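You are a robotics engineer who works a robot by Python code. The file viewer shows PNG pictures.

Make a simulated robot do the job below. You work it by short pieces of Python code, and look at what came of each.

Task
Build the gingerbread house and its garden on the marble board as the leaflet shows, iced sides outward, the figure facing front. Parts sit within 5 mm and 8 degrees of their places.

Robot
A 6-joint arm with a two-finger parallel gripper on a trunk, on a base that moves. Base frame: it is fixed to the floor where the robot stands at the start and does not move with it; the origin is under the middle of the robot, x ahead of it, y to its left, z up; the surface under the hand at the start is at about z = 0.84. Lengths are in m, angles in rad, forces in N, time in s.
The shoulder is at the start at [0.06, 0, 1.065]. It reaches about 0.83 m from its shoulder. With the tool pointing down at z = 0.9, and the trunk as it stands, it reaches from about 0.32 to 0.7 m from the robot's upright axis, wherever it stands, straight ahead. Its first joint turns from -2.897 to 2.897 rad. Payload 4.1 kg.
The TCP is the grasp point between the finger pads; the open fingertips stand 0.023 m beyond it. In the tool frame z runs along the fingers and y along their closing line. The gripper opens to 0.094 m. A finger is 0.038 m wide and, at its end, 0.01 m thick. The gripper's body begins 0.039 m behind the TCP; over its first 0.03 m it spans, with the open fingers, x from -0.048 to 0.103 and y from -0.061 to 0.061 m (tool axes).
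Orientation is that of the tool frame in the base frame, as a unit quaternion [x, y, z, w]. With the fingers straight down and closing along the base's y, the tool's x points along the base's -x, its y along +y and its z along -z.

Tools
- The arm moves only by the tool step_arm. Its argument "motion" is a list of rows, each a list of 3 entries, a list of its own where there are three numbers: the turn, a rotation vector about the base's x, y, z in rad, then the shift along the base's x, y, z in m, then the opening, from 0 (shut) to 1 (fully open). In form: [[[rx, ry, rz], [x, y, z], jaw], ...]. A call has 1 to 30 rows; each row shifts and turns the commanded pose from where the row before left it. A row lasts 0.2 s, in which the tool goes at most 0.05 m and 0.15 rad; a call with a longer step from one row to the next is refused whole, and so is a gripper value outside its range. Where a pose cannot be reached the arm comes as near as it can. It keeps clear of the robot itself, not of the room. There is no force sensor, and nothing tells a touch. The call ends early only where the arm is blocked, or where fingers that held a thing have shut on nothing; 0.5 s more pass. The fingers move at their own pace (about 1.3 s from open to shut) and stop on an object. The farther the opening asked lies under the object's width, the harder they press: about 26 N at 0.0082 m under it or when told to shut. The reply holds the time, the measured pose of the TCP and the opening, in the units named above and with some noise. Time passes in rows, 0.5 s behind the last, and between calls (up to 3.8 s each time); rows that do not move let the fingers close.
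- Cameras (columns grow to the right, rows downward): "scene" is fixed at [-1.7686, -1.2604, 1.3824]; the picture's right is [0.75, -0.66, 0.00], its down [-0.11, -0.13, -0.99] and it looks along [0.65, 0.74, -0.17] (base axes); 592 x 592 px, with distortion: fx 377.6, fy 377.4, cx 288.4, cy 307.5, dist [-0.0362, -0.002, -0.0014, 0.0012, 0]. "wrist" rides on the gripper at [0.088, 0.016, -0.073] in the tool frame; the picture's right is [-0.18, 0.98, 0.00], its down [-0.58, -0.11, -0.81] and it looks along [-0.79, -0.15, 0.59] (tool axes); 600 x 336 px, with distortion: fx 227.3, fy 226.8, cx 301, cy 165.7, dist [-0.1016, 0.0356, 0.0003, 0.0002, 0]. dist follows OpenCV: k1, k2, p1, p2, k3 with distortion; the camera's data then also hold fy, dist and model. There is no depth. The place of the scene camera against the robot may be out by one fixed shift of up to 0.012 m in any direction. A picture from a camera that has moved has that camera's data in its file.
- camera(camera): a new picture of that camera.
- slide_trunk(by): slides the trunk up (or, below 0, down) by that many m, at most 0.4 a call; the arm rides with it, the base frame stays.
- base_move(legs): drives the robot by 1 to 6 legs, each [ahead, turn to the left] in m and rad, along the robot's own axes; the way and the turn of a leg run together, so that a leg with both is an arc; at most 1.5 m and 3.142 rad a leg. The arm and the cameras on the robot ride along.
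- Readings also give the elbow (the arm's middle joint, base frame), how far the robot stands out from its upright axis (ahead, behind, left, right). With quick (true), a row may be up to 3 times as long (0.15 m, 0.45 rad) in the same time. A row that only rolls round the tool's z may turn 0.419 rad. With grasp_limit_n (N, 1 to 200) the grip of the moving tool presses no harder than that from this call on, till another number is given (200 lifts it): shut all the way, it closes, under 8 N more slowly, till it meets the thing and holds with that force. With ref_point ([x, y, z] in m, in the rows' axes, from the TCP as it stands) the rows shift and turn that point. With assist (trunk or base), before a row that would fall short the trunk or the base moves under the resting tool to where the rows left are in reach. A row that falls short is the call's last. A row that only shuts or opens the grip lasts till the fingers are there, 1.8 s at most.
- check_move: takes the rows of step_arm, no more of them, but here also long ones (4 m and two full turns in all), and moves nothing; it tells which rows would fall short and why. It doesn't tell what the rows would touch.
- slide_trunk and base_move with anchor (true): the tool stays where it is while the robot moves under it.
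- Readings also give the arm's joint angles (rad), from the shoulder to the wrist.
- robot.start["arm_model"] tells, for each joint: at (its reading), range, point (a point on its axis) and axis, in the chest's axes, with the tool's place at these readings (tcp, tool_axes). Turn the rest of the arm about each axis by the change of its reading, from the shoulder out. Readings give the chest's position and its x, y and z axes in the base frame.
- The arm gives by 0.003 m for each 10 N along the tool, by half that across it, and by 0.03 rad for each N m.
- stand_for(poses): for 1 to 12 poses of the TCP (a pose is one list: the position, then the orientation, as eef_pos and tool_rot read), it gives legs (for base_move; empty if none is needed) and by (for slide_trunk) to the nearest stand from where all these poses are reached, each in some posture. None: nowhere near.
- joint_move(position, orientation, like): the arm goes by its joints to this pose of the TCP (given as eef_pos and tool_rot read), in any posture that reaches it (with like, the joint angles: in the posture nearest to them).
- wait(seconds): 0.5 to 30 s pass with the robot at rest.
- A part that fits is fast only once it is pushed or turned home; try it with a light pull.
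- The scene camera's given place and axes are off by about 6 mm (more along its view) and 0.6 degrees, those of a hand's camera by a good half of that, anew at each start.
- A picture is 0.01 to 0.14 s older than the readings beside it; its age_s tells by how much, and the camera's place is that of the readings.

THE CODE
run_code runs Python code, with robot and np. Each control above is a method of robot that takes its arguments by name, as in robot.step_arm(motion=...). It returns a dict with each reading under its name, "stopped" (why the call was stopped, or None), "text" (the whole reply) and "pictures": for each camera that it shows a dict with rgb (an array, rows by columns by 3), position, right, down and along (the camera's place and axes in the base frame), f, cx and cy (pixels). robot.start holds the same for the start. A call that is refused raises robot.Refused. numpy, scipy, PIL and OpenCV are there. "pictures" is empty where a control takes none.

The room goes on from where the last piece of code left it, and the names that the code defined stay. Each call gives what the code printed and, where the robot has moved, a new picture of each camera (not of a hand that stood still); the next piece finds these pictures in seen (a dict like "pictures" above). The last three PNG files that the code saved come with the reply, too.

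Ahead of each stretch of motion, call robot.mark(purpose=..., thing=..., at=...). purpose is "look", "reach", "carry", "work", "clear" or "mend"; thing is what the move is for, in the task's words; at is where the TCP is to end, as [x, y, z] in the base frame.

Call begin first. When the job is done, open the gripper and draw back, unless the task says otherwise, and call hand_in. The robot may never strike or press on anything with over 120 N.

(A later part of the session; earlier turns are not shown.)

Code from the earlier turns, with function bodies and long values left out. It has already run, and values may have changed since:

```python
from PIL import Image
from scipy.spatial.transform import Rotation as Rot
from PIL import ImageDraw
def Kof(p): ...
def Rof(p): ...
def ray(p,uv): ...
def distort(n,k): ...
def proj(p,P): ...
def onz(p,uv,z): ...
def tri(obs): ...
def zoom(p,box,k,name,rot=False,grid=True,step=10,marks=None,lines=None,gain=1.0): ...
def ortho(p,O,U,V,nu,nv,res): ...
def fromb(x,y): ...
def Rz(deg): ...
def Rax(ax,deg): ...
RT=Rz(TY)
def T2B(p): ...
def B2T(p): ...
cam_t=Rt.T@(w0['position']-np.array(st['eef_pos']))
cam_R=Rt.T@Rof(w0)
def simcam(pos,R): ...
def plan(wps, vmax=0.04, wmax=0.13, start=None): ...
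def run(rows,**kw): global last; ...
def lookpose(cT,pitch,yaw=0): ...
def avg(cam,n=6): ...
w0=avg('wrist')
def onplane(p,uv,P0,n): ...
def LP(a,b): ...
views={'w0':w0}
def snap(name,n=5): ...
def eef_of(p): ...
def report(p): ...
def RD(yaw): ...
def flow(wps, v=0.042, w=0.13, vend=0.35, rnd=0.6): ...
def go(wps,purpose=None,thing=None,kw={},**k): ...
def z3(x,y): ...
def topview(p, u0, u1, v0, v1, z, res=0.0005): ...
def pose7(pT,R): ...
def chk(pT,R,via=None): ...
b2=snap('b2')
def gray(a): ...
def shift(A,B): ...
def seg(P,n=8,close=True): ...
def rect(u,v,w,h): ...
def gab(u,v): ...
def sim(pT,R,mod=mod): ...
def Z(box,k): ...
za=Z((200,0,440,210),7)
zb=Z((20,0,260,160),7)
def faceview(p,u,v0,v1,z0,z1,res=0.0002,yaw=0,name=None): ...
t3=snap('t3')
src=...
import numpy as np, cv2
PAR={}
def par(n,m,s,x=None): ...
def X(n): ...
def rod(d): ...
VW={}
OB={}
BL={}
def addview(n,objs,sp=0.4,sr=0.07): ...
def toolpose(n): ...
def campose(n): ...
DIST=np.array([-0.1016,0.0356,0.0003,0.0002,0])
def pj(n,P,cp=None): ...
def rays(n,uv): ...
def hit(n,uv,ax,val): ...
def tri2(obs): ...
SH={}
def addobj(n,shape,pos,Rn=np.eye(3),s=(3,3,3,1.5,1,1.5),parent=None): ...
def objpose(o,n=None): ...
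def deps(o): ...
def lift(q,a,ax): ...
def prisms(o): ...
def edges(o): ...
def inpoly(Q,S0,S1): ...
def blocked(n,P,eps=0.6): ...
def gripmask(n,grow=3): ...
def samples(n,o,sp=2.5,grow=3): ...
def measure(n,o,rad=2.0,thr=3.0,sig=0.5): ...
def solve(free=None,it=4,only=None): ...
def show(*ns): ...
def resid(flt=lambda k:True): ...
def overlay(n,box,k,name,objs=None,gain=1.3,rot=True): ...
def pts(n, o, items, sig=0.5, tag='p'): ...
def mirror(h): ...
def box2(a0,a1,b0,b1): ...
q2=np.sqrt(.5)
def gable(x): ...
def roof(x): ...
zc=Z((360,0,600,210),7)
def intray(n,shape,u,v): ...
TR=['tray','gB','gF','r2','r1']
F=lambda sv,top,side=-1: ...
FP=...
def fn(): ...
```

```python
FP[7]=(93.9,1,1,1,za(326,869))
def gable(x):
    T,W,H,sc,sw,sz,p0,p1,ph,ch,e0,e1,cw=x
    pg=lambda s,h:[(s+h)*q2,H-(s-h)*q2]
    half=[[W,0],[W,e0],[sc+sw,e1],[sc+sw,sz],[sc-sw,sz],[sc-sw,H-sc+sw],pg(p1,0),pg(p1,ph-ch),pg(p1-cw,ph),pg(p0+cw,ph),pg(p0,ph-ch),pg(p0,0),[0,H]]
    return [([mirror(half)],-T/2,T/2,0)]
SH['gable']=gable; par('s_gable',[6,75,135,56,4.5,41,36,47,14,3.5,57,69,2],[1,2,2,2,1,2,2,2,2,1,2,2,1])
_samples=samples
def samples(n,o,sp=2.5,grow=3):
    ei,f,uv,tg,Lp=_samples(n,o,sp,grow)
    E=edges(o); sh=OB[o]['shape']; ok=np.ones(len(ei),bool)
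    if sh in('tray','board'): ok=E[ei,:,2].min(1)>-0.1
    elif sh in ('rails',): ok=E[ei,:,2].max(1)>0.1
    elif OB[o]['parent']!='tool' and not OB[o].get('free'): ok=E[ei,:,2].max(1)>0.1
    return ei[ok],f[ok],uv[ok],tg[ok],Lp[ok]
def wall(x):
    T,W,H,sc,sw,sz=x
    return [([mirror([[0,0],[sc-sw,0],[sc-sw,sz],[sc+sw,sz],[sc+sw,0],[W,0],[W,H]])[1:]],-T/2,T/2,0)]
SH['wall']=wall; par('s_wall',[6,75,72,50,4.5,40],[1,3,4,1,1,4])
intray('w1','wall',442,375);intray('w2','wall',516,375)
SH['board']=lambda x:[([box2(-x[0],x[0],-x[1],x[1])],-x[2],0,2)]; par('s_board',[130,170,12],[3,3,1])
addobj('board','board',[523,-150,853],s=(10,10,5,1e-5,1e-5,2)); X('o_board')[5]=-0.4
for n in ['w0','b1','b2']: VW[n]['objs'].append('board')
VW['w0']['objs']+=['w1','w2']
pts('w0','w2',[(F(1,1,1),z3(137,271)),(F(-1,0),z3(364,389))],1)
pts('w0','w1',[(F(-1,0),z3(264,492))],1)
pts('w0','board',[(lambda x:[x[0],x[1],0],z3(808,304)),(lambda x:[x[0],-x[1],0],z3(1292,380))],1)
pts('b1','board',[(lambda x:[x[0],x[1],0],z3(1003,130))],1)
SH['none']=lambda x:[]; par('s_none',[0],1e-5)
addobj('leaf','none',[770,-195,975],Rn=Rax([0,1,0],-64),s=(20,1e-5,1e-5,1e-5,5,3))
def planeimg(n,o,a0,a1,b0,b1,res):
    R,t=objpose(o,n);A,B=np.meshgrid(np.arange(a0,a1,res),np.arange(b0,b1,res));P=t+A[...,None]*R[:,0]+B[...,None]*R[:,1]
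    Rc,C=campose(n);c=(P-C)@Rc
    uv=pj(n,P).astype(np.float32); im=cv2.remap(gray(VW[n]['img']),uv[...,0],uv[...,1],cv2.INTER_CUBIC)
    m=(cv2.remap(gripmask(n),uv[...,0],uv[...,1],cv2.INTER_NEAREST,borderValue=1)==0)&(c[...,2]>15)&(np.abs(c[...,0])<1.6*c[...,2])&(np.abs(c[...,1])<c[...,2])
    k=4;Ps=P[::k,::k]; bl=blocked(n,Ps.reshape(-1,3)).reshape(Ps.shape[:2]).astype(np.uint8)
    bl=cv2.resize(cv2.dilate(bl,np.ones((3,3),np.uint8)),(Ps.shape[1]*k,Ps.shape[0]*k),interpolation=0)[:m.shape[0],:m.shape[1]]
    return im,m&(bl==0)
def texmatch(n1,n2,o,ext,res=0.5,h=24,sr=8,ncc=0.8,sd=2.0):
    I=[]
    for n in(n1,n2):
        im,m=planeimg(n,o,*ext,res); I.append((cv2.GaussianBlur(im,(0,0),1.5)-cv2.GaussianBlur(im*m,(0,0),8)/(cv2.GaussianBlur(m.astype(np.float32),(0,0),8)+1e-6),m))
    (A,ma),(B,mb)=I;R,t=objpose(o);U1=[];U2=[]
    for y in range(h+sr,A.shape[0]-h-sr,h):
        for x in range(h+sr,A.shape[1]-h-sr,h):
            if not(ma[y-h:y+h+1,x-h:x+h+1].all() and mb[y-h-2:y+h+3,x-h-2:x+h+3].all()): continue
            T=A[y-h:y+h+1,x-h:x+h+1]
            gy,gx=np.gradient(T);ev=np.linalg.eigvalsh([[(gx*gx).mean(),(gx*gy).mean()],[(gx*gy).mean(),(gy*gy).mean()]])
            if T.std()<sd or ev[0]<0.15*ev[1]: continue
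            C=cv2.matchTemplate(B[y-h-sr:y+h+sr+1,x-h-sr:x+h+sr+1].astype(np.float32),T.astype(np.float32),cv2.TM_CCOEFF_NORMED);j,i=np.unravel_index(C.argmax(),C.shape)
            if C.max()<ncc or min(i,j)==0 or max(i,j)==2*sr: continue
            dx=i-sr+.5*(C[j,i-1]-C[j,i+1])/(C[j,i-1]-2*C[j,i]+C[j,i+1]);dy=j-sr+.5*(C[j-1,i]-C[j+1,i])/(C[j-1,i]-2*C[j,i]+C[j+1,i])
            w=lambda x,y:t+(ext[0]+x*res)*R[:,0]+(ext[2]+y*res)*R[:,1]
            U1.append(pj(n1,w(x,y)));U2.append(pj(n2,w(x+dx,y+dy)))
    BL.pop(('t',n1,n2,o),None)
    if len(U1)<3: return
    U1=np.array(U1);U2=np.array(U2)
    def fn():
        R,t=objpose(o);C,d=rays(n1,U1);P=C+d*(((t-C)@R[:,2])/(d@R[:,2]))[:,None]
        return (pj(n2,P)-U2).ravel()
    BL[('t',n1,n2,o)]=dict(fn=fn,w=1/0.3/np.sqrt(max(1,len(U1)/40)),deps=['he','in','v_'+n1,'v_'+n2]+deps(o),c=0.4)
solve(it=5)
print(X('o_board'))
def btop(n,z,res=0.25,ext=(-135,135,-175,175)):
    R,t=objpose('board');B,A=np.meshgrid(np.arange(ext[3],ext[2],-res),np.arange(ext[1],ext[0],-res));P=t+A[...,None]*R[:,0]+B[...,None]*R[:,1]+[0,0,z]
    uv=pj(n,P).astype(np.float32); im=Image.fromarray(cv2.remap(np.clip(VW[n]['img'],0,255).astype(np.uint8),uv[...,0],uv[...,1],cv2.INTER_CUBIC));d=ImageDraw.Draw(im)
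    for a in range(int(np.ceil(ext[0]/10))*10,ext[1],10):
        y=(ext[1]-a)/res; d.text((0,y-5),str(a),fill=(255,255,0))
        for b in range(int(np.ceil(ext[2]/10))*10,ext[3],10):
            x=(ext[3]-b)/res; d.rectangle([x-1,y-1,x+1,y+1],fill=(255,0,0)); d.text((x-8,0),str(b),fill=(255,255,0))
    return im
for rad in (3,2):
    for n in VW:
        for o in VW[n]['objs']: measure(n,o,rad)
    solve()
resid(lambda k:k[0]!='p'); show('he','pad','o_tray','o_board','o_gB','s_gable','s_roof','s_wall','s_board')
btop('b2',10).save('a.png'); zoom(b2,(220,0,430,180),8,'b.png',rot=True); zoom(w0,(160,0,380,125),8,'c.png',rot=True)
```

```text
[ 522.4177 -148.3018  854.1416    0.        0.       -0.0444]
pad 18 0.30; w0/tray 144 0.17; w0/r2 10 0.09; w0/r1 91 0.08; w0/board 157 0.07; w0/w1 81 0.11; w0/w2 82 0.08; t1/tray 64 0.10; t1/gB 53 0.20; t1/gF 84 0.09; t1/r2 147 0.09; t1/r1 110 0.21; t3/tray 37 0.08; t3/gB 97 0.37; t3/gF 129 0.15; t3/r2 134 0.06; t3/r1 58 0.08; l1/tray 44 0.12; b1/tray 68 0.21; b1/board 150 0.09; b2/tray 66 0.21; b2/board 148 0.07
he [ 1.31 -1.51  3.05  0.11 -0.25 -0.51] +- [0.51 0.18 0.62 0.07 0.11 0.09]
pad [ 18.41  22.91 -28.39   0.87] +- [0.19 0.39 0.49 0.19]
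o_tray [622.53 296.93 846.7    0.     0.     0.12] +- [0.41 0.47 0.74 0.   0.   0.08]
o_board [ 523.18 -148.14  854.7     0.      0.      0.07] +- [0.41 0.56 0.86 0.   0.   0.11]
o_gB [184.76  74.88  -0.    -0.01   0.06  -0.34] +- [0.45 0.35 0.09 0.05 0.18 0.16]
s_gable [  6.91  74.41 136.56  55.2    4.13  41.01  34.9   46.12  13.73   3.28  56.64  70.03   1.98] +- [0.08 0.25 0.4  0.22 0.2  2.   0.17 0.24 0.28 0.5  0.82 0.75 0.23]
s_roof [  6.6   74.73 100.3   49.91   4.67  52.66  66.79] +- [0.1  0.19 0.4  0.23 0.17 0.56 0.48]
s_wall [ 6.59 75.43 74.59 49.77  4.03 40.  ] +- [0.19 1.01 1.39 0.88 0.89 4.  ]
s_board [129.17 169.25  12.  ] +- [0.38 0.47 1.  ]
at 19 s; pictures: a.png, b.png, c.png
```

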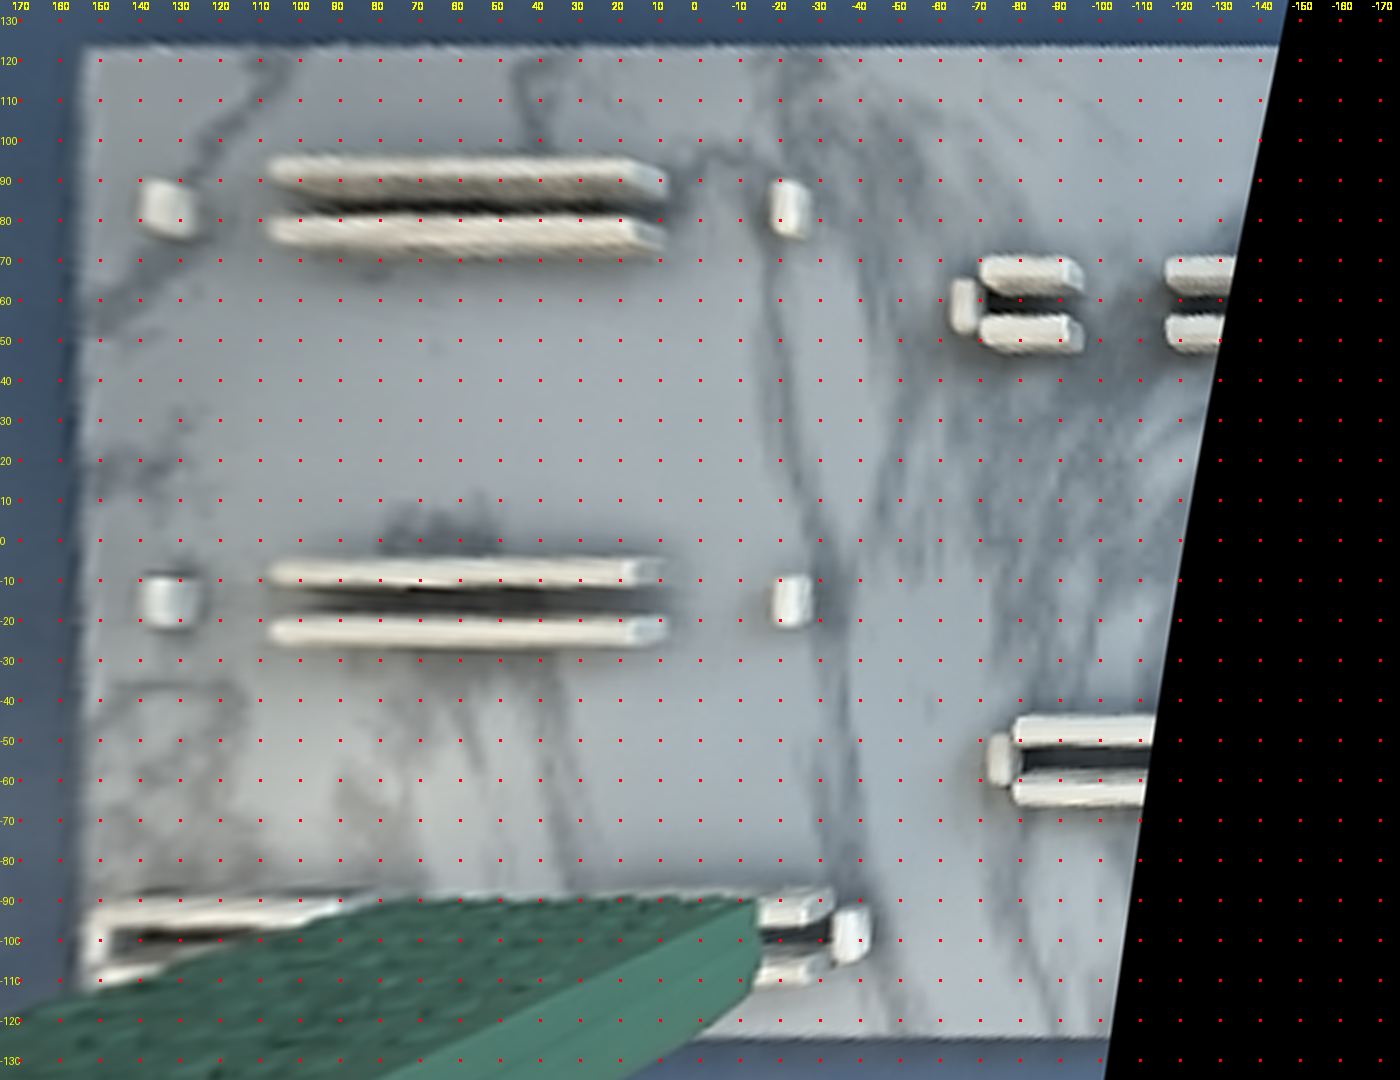

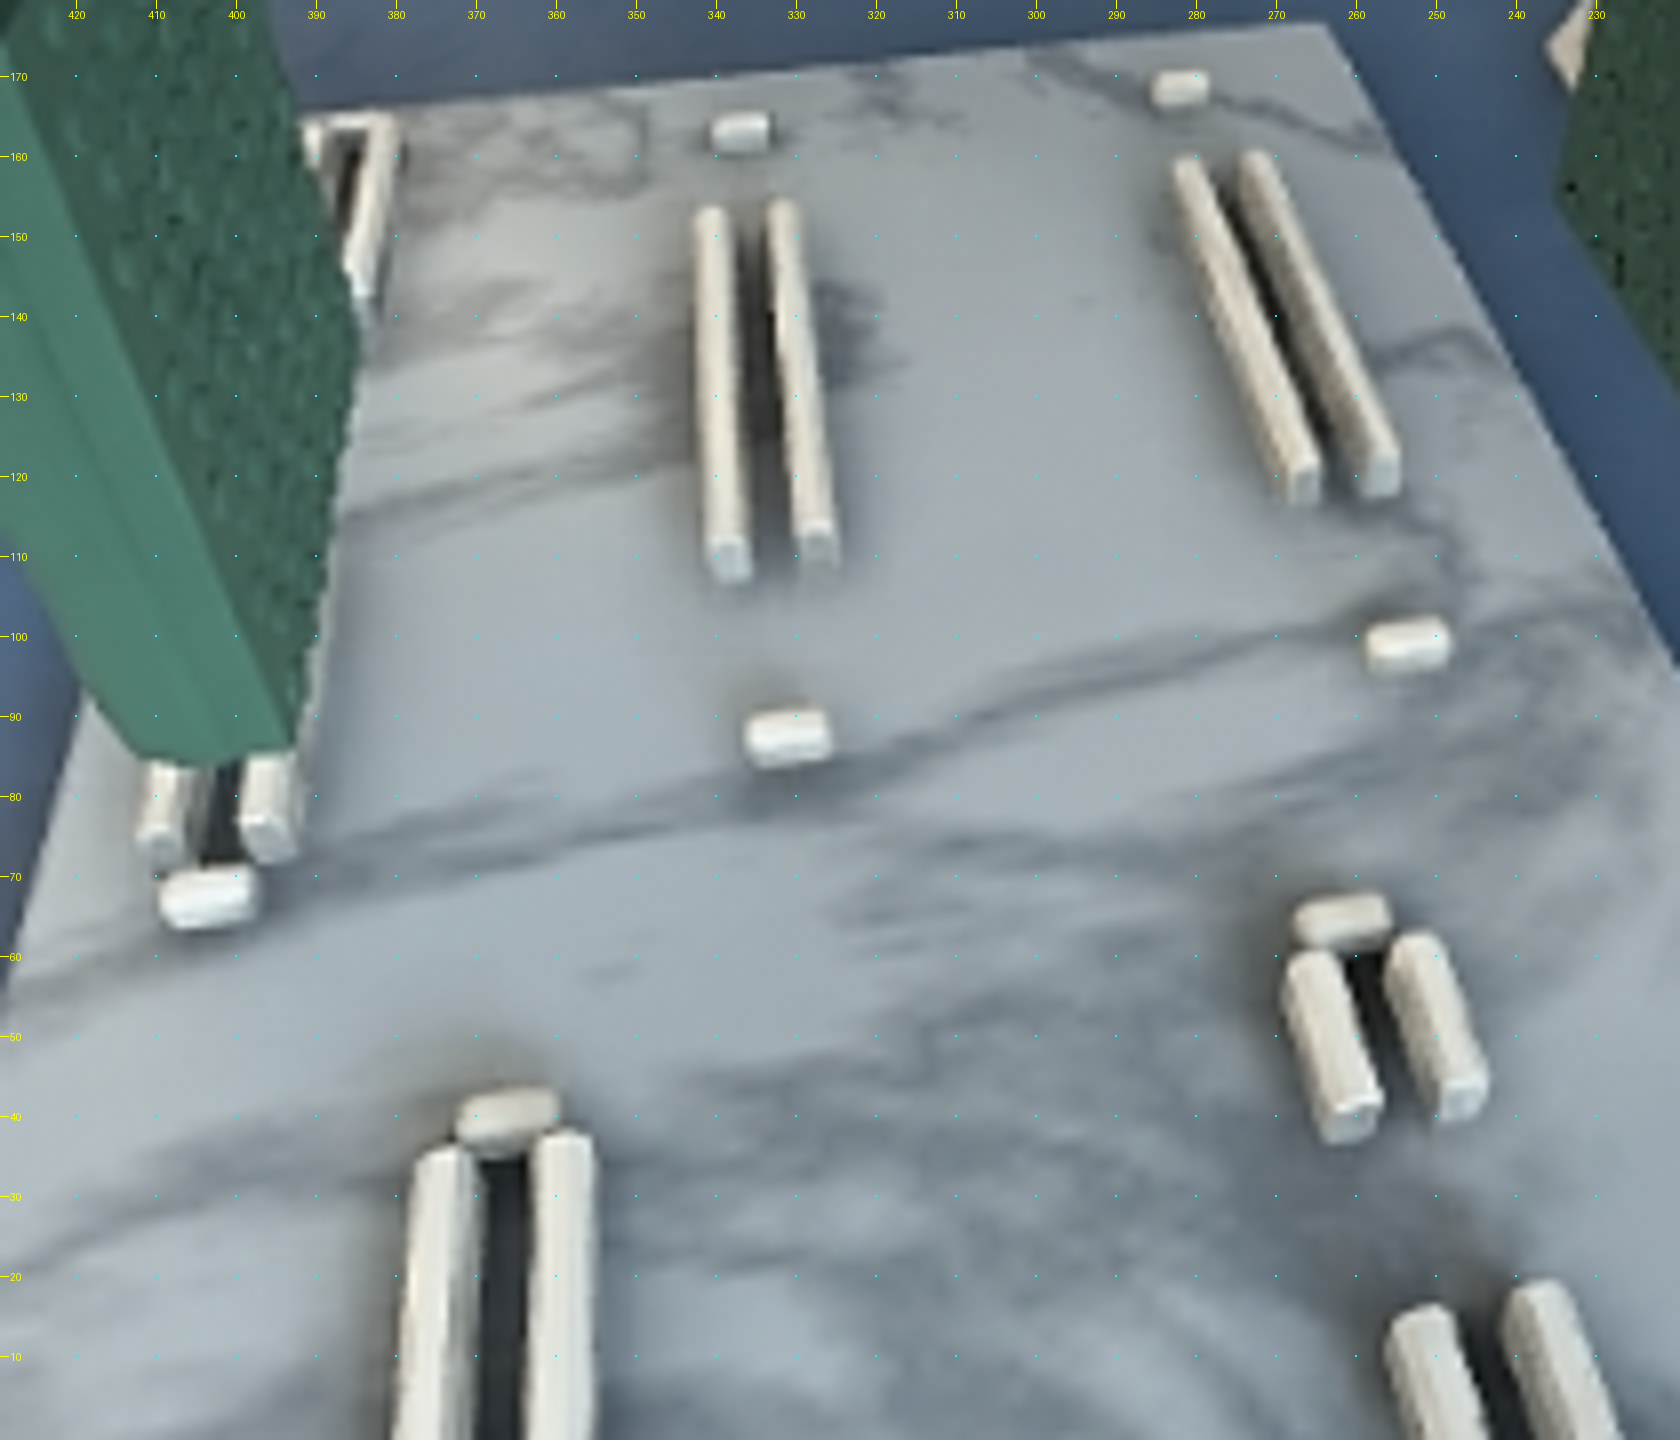

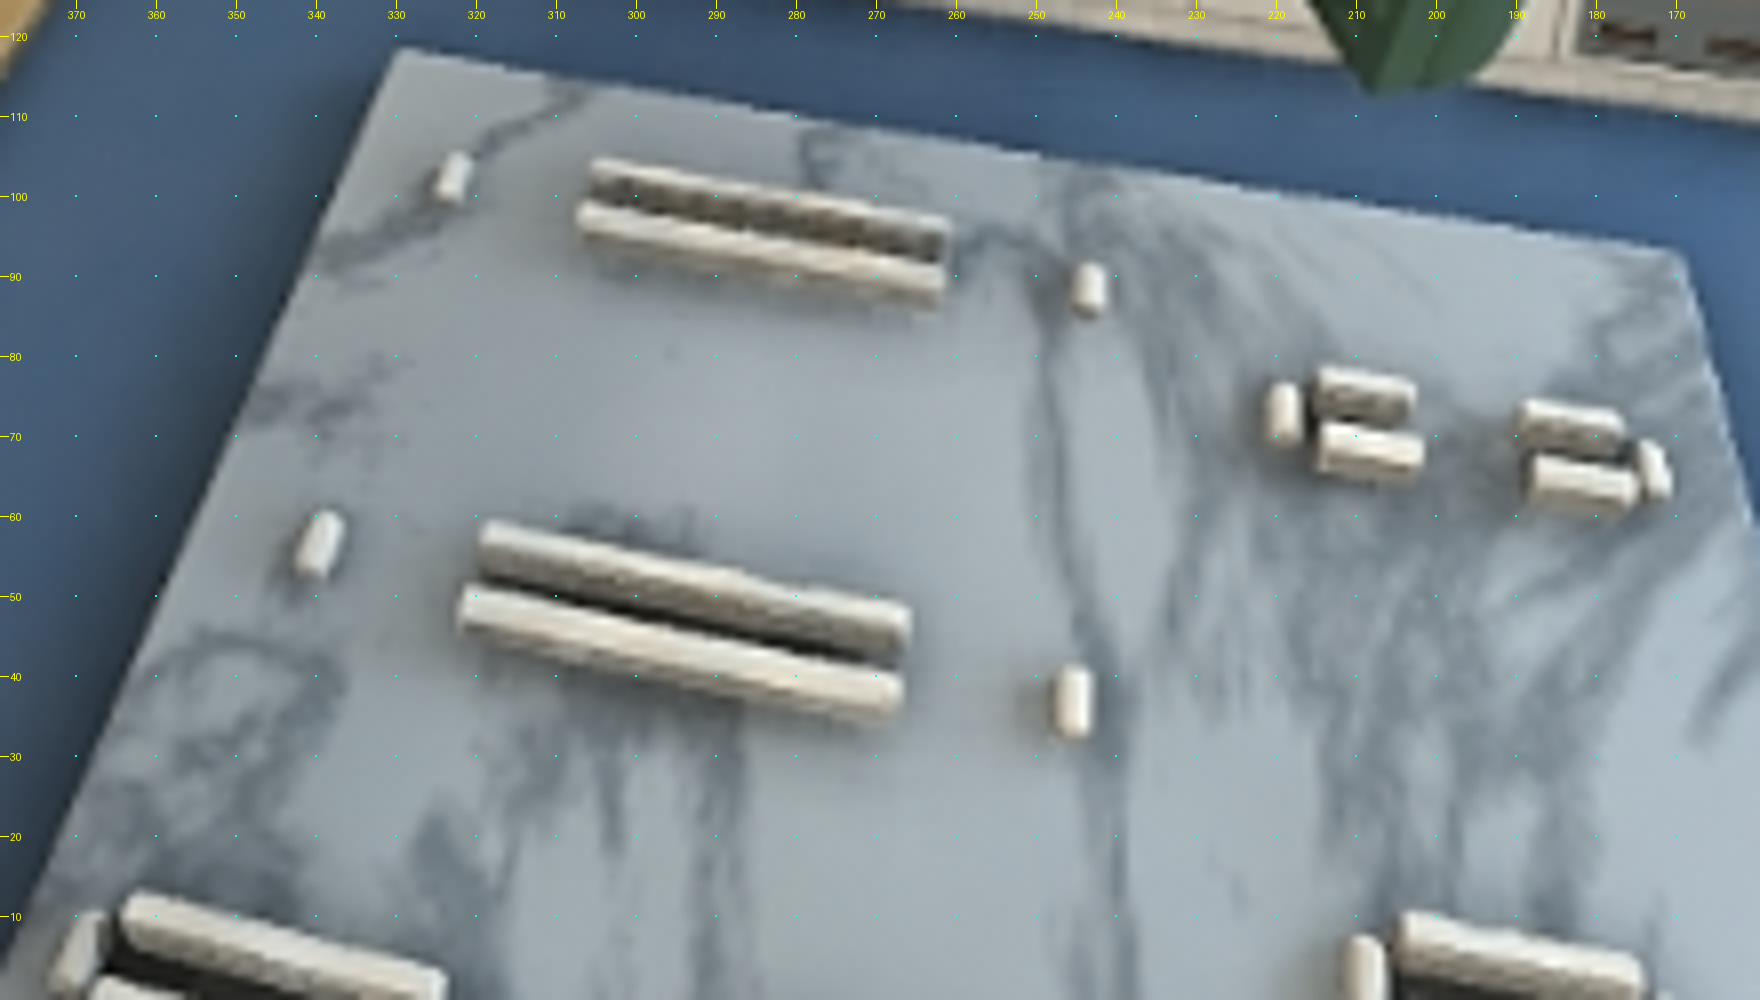

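```python
def rails(x):
    c,w,h,ch,sl,sw,sh=x[:7]; out=[]
    sec=lambda m,w,h:[[m-w,0],[m+w,0],[m+w,h-ch],[m+w-ch*.8,h],[m-w+ch*.8,h],[m-w,h-ch]]
    G=x[7:]
    gr=[(G[0],G[2],[(-G[3],G[3])],G[4]),(G[1],G[2],[(-G[3],G[3])],G[4]),(G[5],G[6],[(-G[8],-G[7]),(G[7],G[8])],G[9]),(G[10],G[11],[(-G[12],G[12])],G[13]),(G[14],G[15],[(-G[17],G[17])],G[18]),(G[14],G[16],[(-G[17],G[17])],G[18])]
    for a,b,sp,so in gr:
        for s in(1,-1):
            for lo,hi in sp: out.append(([sec(a+s*c,w,h)],b+lo,b+hi,1))
            out.append(([sec(b+s*so,sw,sh)],a-sl,a+sl,0))
    return out
SH['rails']=rails; par('s_rails',[7.5,3.4,11,2.5,6.5,3,8, 85,-15,60,45,79, 60,-105,12,34,40, -55,-100,21,28, -100,123,-3,30,35],[1]*7+[2]*19)
addobj('rails','rails',[0,0,0],s=1e-5,parent='board')
_ec={}
_edges=edges
def edges(o):
    s=OB[o]['shape'];k=(s,X('s_'+s).tobytes())
    if k not in _ec:
        if len(_ec)>600:_ec.clear()
        _ec[k]=_edges(o)
    return _ec[k]
for n in ['w0','b1','b2']: VW[n]['objs'].append('rails')
zl1=Z((60,0,540,215),4)
P1=tri2([('w0',z3(1388,339)),('l1',zl1(1705,773))]);P2=tri2([('w0',z3(840,261)),('l1',zl1(181,772))]);P3=tri2([('w0',fromb(1465,273)),('l2',Z((65,0,305,160),7)(1134,2))]);print(P1,P2,P3)
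nrm=np.cross(P3[0]-P1[0],P2[0]-P1[0]);nrm/=np.linalg.norm(nrm);print(nrm)
X('o_leaf')[0]=P1[0][0]-(nrm[1]*(-195-P1[0][1])+nrm[2]*(975-P1[0][2]))/nrm[0];X('o_leaf')[4]=64-np.degrees(np.arccos(abs(nrm[2])));X('o_leaf')[5]=np.degrees(np.arctan(nrm[1]/nrm[0]))
for k in [k for k in BL if k[0]=='p']: BL[k]['w']=0.5
for rad in (2.5,2,1.5):
    for n in VW:
        for o in VW[n]['objs']: measure(n,o,rad)
    for a_,b_ in [('w0','l1'),('l1','l2'),('l1','b1'),('l2','b1'),('l1','b2'),('l2','b2'),('b1','b2')]: texmatch(a_,b_,'leaf',(-140,140,-200,200),ncc=0.85)
    for a_,b_ in [('b1','b2')]: texmatch(a_,b_,'board',(-128,128,-168,168),sd=1.5)
    solve()
resid(lambda k:k[0]!='p'); show('he','in','pad','o_tray','o_board','o_gB','o_gF','s_gable','s_roof','s_wall','s_board','s_rails',*['v_'+n for n in VW])
overlay('b2',(220,0,430,180),8,'a.png');overlay('t3',(260,0,470,150),8,'b.png')
print(objpose('gB'))
```

```text
(array([ 712.9739, -404.3361,  846.3037]), [[-0.2, 0.5], [-0.1, -1.1]]) (array([711.5315,  15.3144, 843.6427]), [[-0.0, 0.3], [0.2, -0.9]]) (array([ 863.9862, -403.9011, 1105.5633]), [[0.2, 0.2], [-0.5, -0.2]])
[-0.8641  0.0002  0.5033]
pad 18 0.35; w0/tray 141 0.16; w0/r2 10 0.06; w0/r1 90 0.09; w0/board 157 0.08; w0/w1 79 0.11; w0/w2 82 0.08; w0/rails 94 0.47; t1/tray 64 0.09; t1/gB 52 0.16; t1/gF 82 0.08; t1/r2 147 0.09; t1/r1 111 0.17; t3/tray 37 0.08; t3/gB 101 0.38; t3/gF 131 0.15; t3/r2 134 0.06; t3/r1 59 0.07; l1/tray 43 0.12; b1/tray 67 0.19; b1/board 150 0.08; b1/rails 133 0.40; b2/tray 66 0.19; b2/board 149 0.08; b2/rails 134 0.38; w0/l1/leaf 176 0.06; l1/l2/leaf 74 0.05; l1/b1/leaf 226 0.03; l2/b1/leaf 86 0.02; l1/b2/leaf 226 0.03; l2/b2/leaf 80 0.03; b1/b2/leaf 300 0.02; b1/b2/board 154 0.03
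he [ 1.91 -1.45  2.18  0.09 -0.18 -0.49] +- [0.37 0.15 0.46 0.05 0.07 0.06]
in [-0.15 -0.65 -0.46 -0.  ] +- [0.25 0.23 0.28 0.  ]
pad [ 18.51  22.68 -29.01   1.11] +- [0.18 0.38 0.41 0.15]
o_tray [622.13 296.75 847.72   0.     0.     0.08] +- [0.38 0.42 0.57 0.   0.   0.08]
o_board [ 523.08 -148.42  855.27    0.      0.      0.06] +- [0.36 0.38 0.71 0.   0.   0.08]
o_gB [184.87  74.89   0.01  -0.     0.02  -0.3 ] +- [0.44 0.33 0.09 0.05 0.18 0.16]
o_gF [111.1   74.94   0.    -0.    -0.13   0.06] +- [0.34 0.26 0.09 0.05 0.14 0.14]
s_gable [  7.04  74.43 136.52  55.23   4.1   41.    35.03  46.19  13.63   3.3   56.74  69.99   2.07] +- [0.08 0.25 0.37 0.2  0.19 2.   0.18 0.25 0.31 0.5  0.85 0.76 0.23]
s_roof [  6.61  74.71 100.32  49.89   4.67  52.67  66.8 ] +- [0.1  0.19 0.38 0.23 0.17 0.56 0.47]
s_wall [ 6.62 75.22 74.19 49.78  4.01 40.  ] +- [0.19 1.05 1.98 0.88 0.89 4.  ]
s_board [129.44 169.63  12.  ] +- [0.3  0.41 1.  ]
s_rails [   6.56    2.93   10.07    2.85    6.53    3.55    8.33   84.54  -15.34   60.08   45.11   77.85   59.14 -105.58   11.75   34.     39.78  -54.
  -99.82   21.02   28.04 -100.81  123.     -2.26   30.47   33.8 ] +- [0.06 0.08 0.64 0.41 0.57 0.51 0.86 0.29 0.22 0.86 1.09 0.66 0.24 1.2  1.23 2.   1.23 0.19 1.43 2.   1.43 0.3  2.   1.25 1.44 1.28]
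v_w0 [ 0.06  0.28  0.1  -0.04 -0.04  0.06] +- [0.32 0.33 0.3  0.04 0.05 0.04]
v_t1 [ 0.12  0.01  0.5  -0.01 -0.03  0.  ] +- [0.32 0.33 0.32 0.06 0.06 0.05]
v_t3 [-0.03 -0.04 -0.25  0.02 -0.02 -0.01] +- [0.35 0.34 0.32 0.06 0.06 0.06]
v_l1 [ 0.36 -0.04 -0.22  0.01 -0.01 -0.02] +- [0.26 0.24 0.24 0.04 0.06 0.05]
v_l2 [-0.63 -0.1  -0.08 -0.    0.05 -0.  ] +- [0.31 0.28 0.28 0.05 0.07 0.06]
v_b1 [-0.22  0.03 -0.28 -0.01  0.05  0.08] +- [0.25 0.26 0.23 0.04 0.04 0.04]
v_b2 [ 0.33 -0.14  0.21 -0.02  0.01 -0.05] +- [0.25 0.26 0.23 0.05 0.04 0.04]
(array([[ 1.    ,  0.0039,  0.0004],
       [-0.0039,  1.    ,  0.0001],
       [-0.0004, -0.0001,  1.    ]]), array([806.8912, 371.8941, 847.7284]))
at 19 s; pictures: a.png, b.png
```

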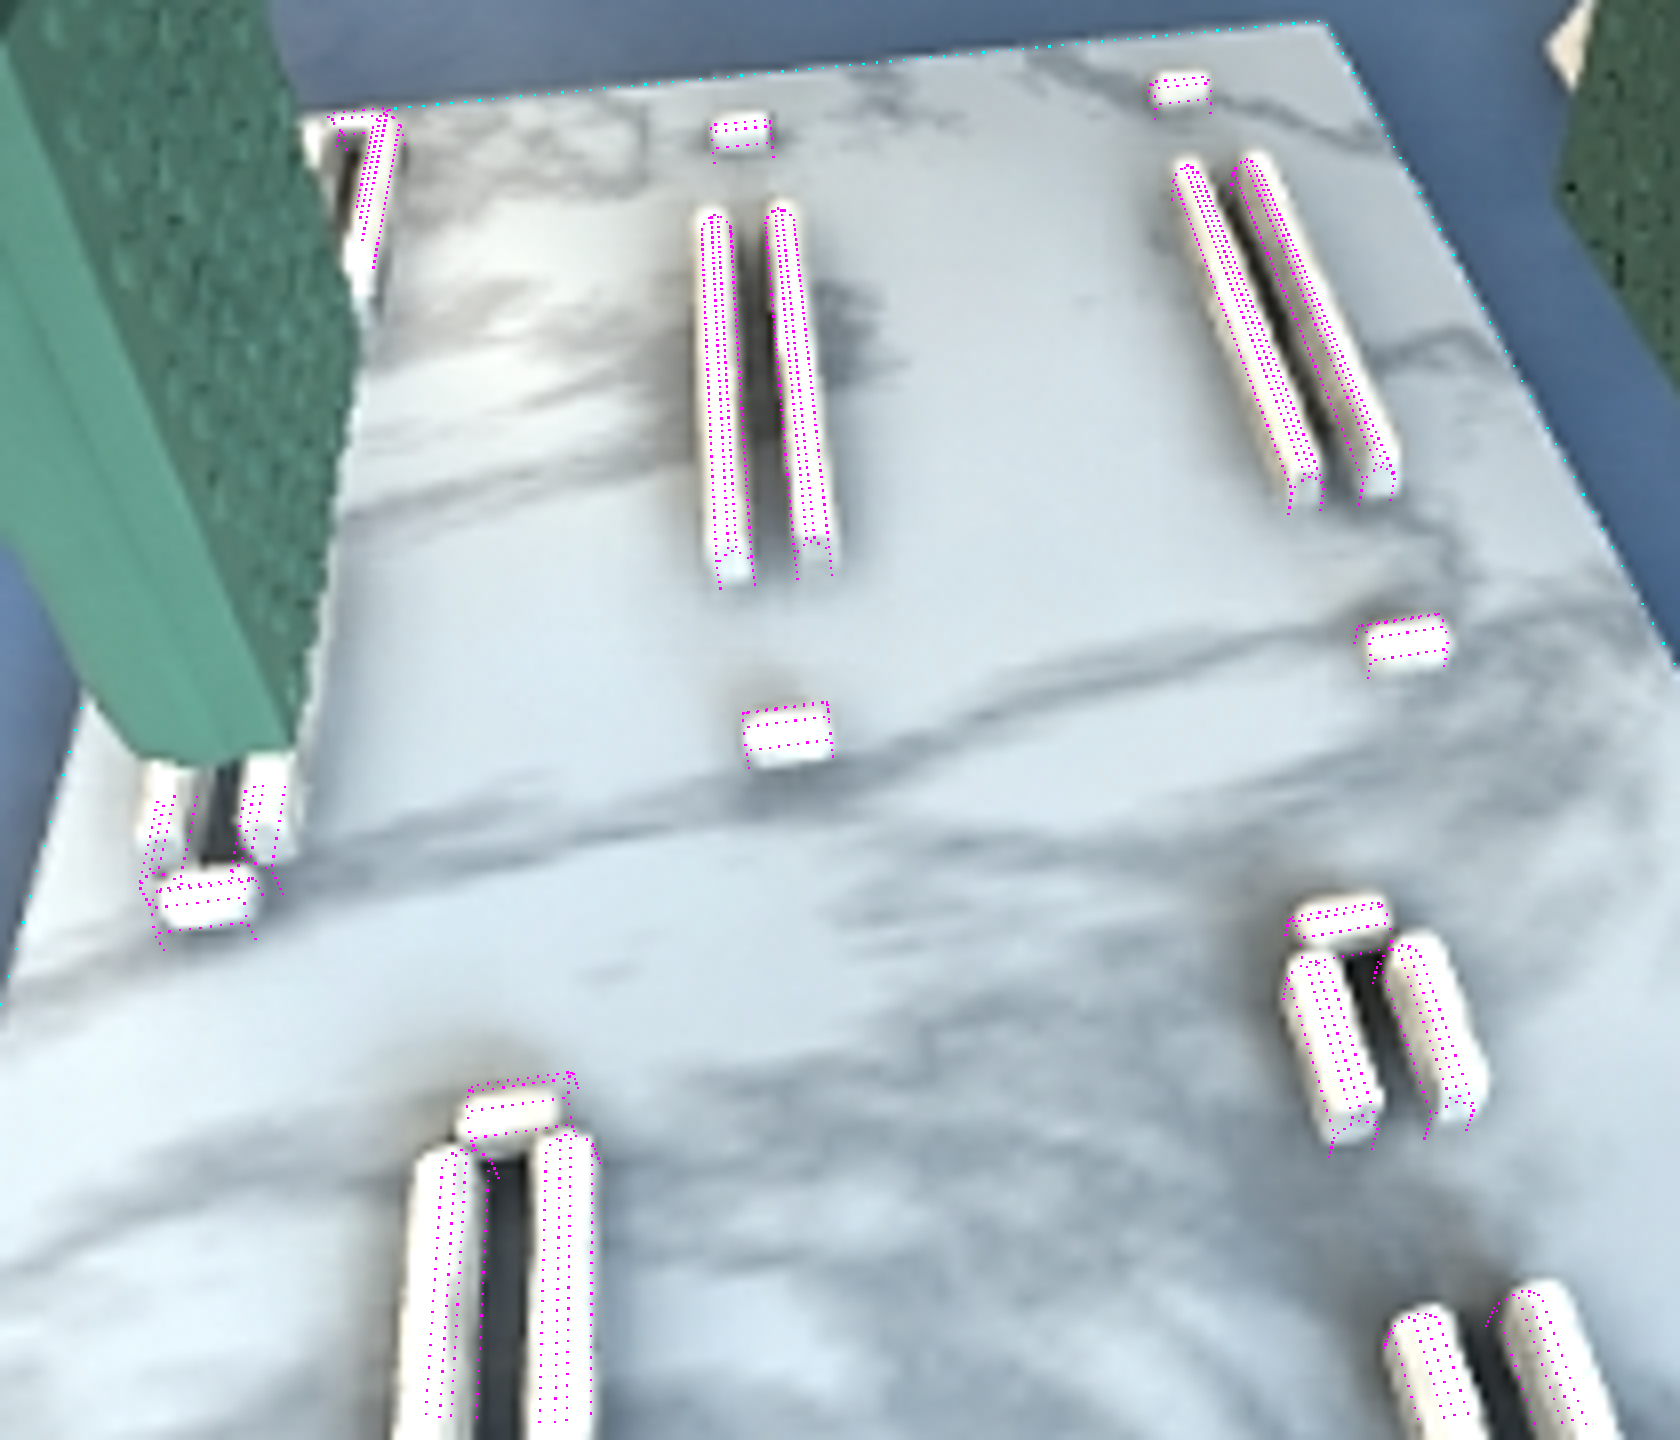

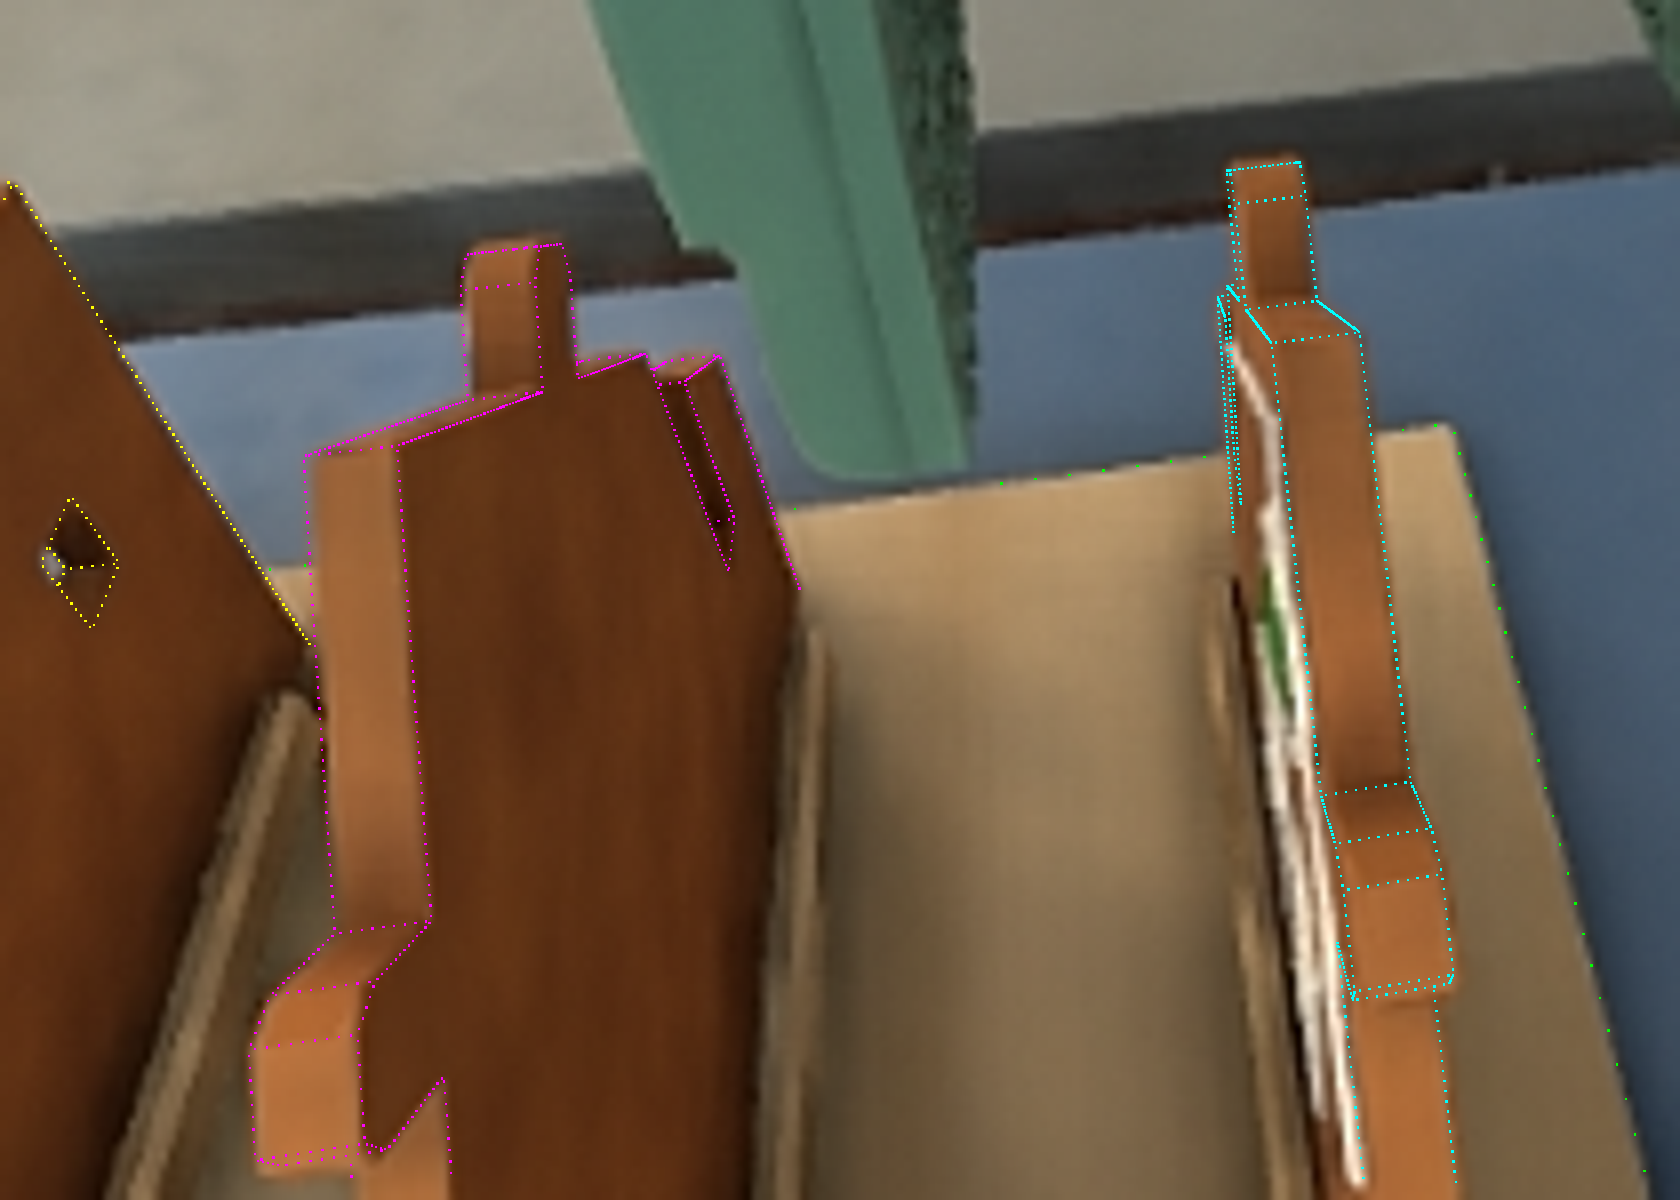

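```python
def gable(x):
    T,W,H,sc,sw,sz,p0,p1,ph,ch,e0,e1,cw,al=x
    c,s=np.cos(np.radians(al)),np.sin(np.radians(al))
    pg=lambda a,h:[a*c+h*s,H-a*s+h*c]
    half=[[W,0],[W,e0],[sc+sw,e1],[sc+sw,sz],[sc-sw,sz],[sc-sw,H-(sc-sw)*s/c],pg(p1,0),pg(p1,ph-ch),pg(p1-cw,ph),pg(p0+cw,ph),pg(p0,ph-ch),pg(p0,0),[0,H]]
    return [([mirror(half)],-T/2,T/2,0)]
SH['gable']=gable; par('s_gable',[6.4,74.5,135,55.5,4.2,41,35,46.5,14,3.5,57,69,2,44],[1,2,2,2,1,2,2,2,2,1,2,2,1,2])
for k in [k for k in BL if k[0]=='e' and k[2]=='rails']: del BL[k]
zq=Z((220,0,430,180),8); zw=Z((160,0,380,125),8)
SP=lambda ia,ib,io,s:(lambda x:[x[7+ia],x[7+ib]+s*x[7+io],x[6]*.6])
sBL,sBR,sFL,sFR,sTL,sTR,sML,sMR=SP(0,2,4,1),SP(0,2,4,-1),SP(1,2,4,1),SP(1,2,4,-1),SP(5,6,9,1),SP(5,6,9,-1),SP(10,11,13,1),SP(10,11,13,-1)
s1L,s1R,s2L,s2R=SP(14,15,18,1),SP(14,15,18,-1),SP(14,16,18,1),SP(14,16,18,-1)
pts('b2','rails',[(sBL,zq(1180,87)),(sBR,zq(1408,645)),(sFL,zq(741,133)),(sFR,zq(789,737)),(sTL,zq(1342,919)),(sML,zq(508,1118)),(s2R,zq(208,898))])
pts('w0','rails',[(sBL,zw(455,177)),(sBR,zw(1089,289)),(sFL,zw(320,545)),(sFR,zw(1073,702)),(sTL,zw(1283,413)),(sTR,zw(1654,470)),(s1L,zw(79,950))])
def refit(vs,rads=(2,1.5),free=None,objs=None):
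    for rad in rads:
        for n in vs:
            for o in VW[n]['objs']:
                if o!='rails' and (objs is None or o in objs): measure(n,o,rad)
        solve(free)
refit(list(VW),(2,2,1.5))
resid(lambda k:k[0]!='t'); show('he','in','pad','o_tray','o_board','o_gB','o_gF','s_gable','s_roof','s_rails')
overlay('t1',(230,50,380,200),10,'a.png');overlay('t3',(260,0,470,150),8,'b.png')
print(objpose('gB'))
```

```text
t1/gB 6 0.63; t3/gB 4 0.20; t1/gF 6 0.28; t3/gF 6 0.32; t1/r2 8 0.18; t3/r2 6 0.07; t3/r1 4 0.26; w0/r1 4 0.37; t1/tray 2 0.26; t3/tray 2 0.19; w0/tray 4 0.22; pad 18 0.34; w0/w2 4 0.48; w0/w1 2 0.53; w0/board 4 0.39; b1/board 2 0.35; b2/rails 14 0.11; w0/rails 14 0.09; w0/tray 143 0.16; w0/r2 10 0.08; w0/r1 90 0.09; w0/board 158 0.08; w0/w1 79 0.11; w0/w2 82 0.08; t1/tray 64 0.09; t1/gB 53 0.15; t1/gF 83 0.08; t1/r2 147 0.08; t1/r1 111 0.16; t3/tray 37 0.08; t3/gB 100 0.36; t3/gF 131 0.15; t3/r2 134 0.05; t3/r1 59 0.06; l1/tray 44 0.13; b1/tray 67 0.23; b1/board 150 0.08; b2/tray 66 0.18; b2/board 149 0.08
he [ 1.93 -1.4   2.2   0.08 -0.17 -0.48] +- [0.37 0.15 0.46 0.05 0.07 0.06]
in [-0.03 -0.54 -0.51 -0.  ] +- [0.25 0.23 0.28 0.  ]
pad [ 18.51  22.68 -28.99   1.11] +- [0.18 0.38 0.41 0.14]
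o_tray [622.1  296.69 847.73   0.     0.     0.09] +- [0.38 0.42 0.57 0.   0.   0.08]
o_board [ 523.18 -148.56  855.7     0.      0.      0.05] +- [0.36 0.38 0.69 0.   0.   0.09]
o_gB [184.95  74.84   0.01  -0.01   0.01  -0.34] +- [0.44 0.33 0.09 0.05 0.18 0.16]
o_gF [111.23  74.92   0.    -0.    -0.15   0.03] +- [0.34 0.26 0.09 0.05 0.15 0.14]
s_gable [  7.04  74.4  136.52  55.2    4.09  41.    34.99  46.14  13.65   3.29  56.8   70.07   2.06  44.99] +- [0.08 0.25 0.4  0.2  0.19 2.   0.18 0.25 0.29 0.5  0.86 0.76 0.23 0.23]
s_roof [  6.62  74.71 100.34  49.87   4.68  52.68  66.83] +- [0.1  0.19 0.38 0.22 0.17 0.56 0.47]
s_rails [   7.5     3.4    11.      2.5     6.5     3.      8.55   85.12  -15.19   59.97   45.     79.38   60.14 -105.1    12.     34.     41.23  -55.66
 -100.57   21.     27.43 -100.28  122.36   -1.82   30.     33.17] +- [1.   1.   1.   1.   1.   1.   0.76 0.51 0.42 0.44 2.   0.36 0.5  0.54 2.   2.   0.52 0.53 1.45 2.   1.45 0.47 1.3  1.28 2.   1.21]
(array([[ 1.    ,  0.0044,  0.0002],
       [-0.0044,  1.    ,  0.0001],
       [-0.0002, -0.0001,  1.    ]]), array([806.9357, 371.8118, 847.7351]))
at 19 s; pictures: a.png, b.png
```

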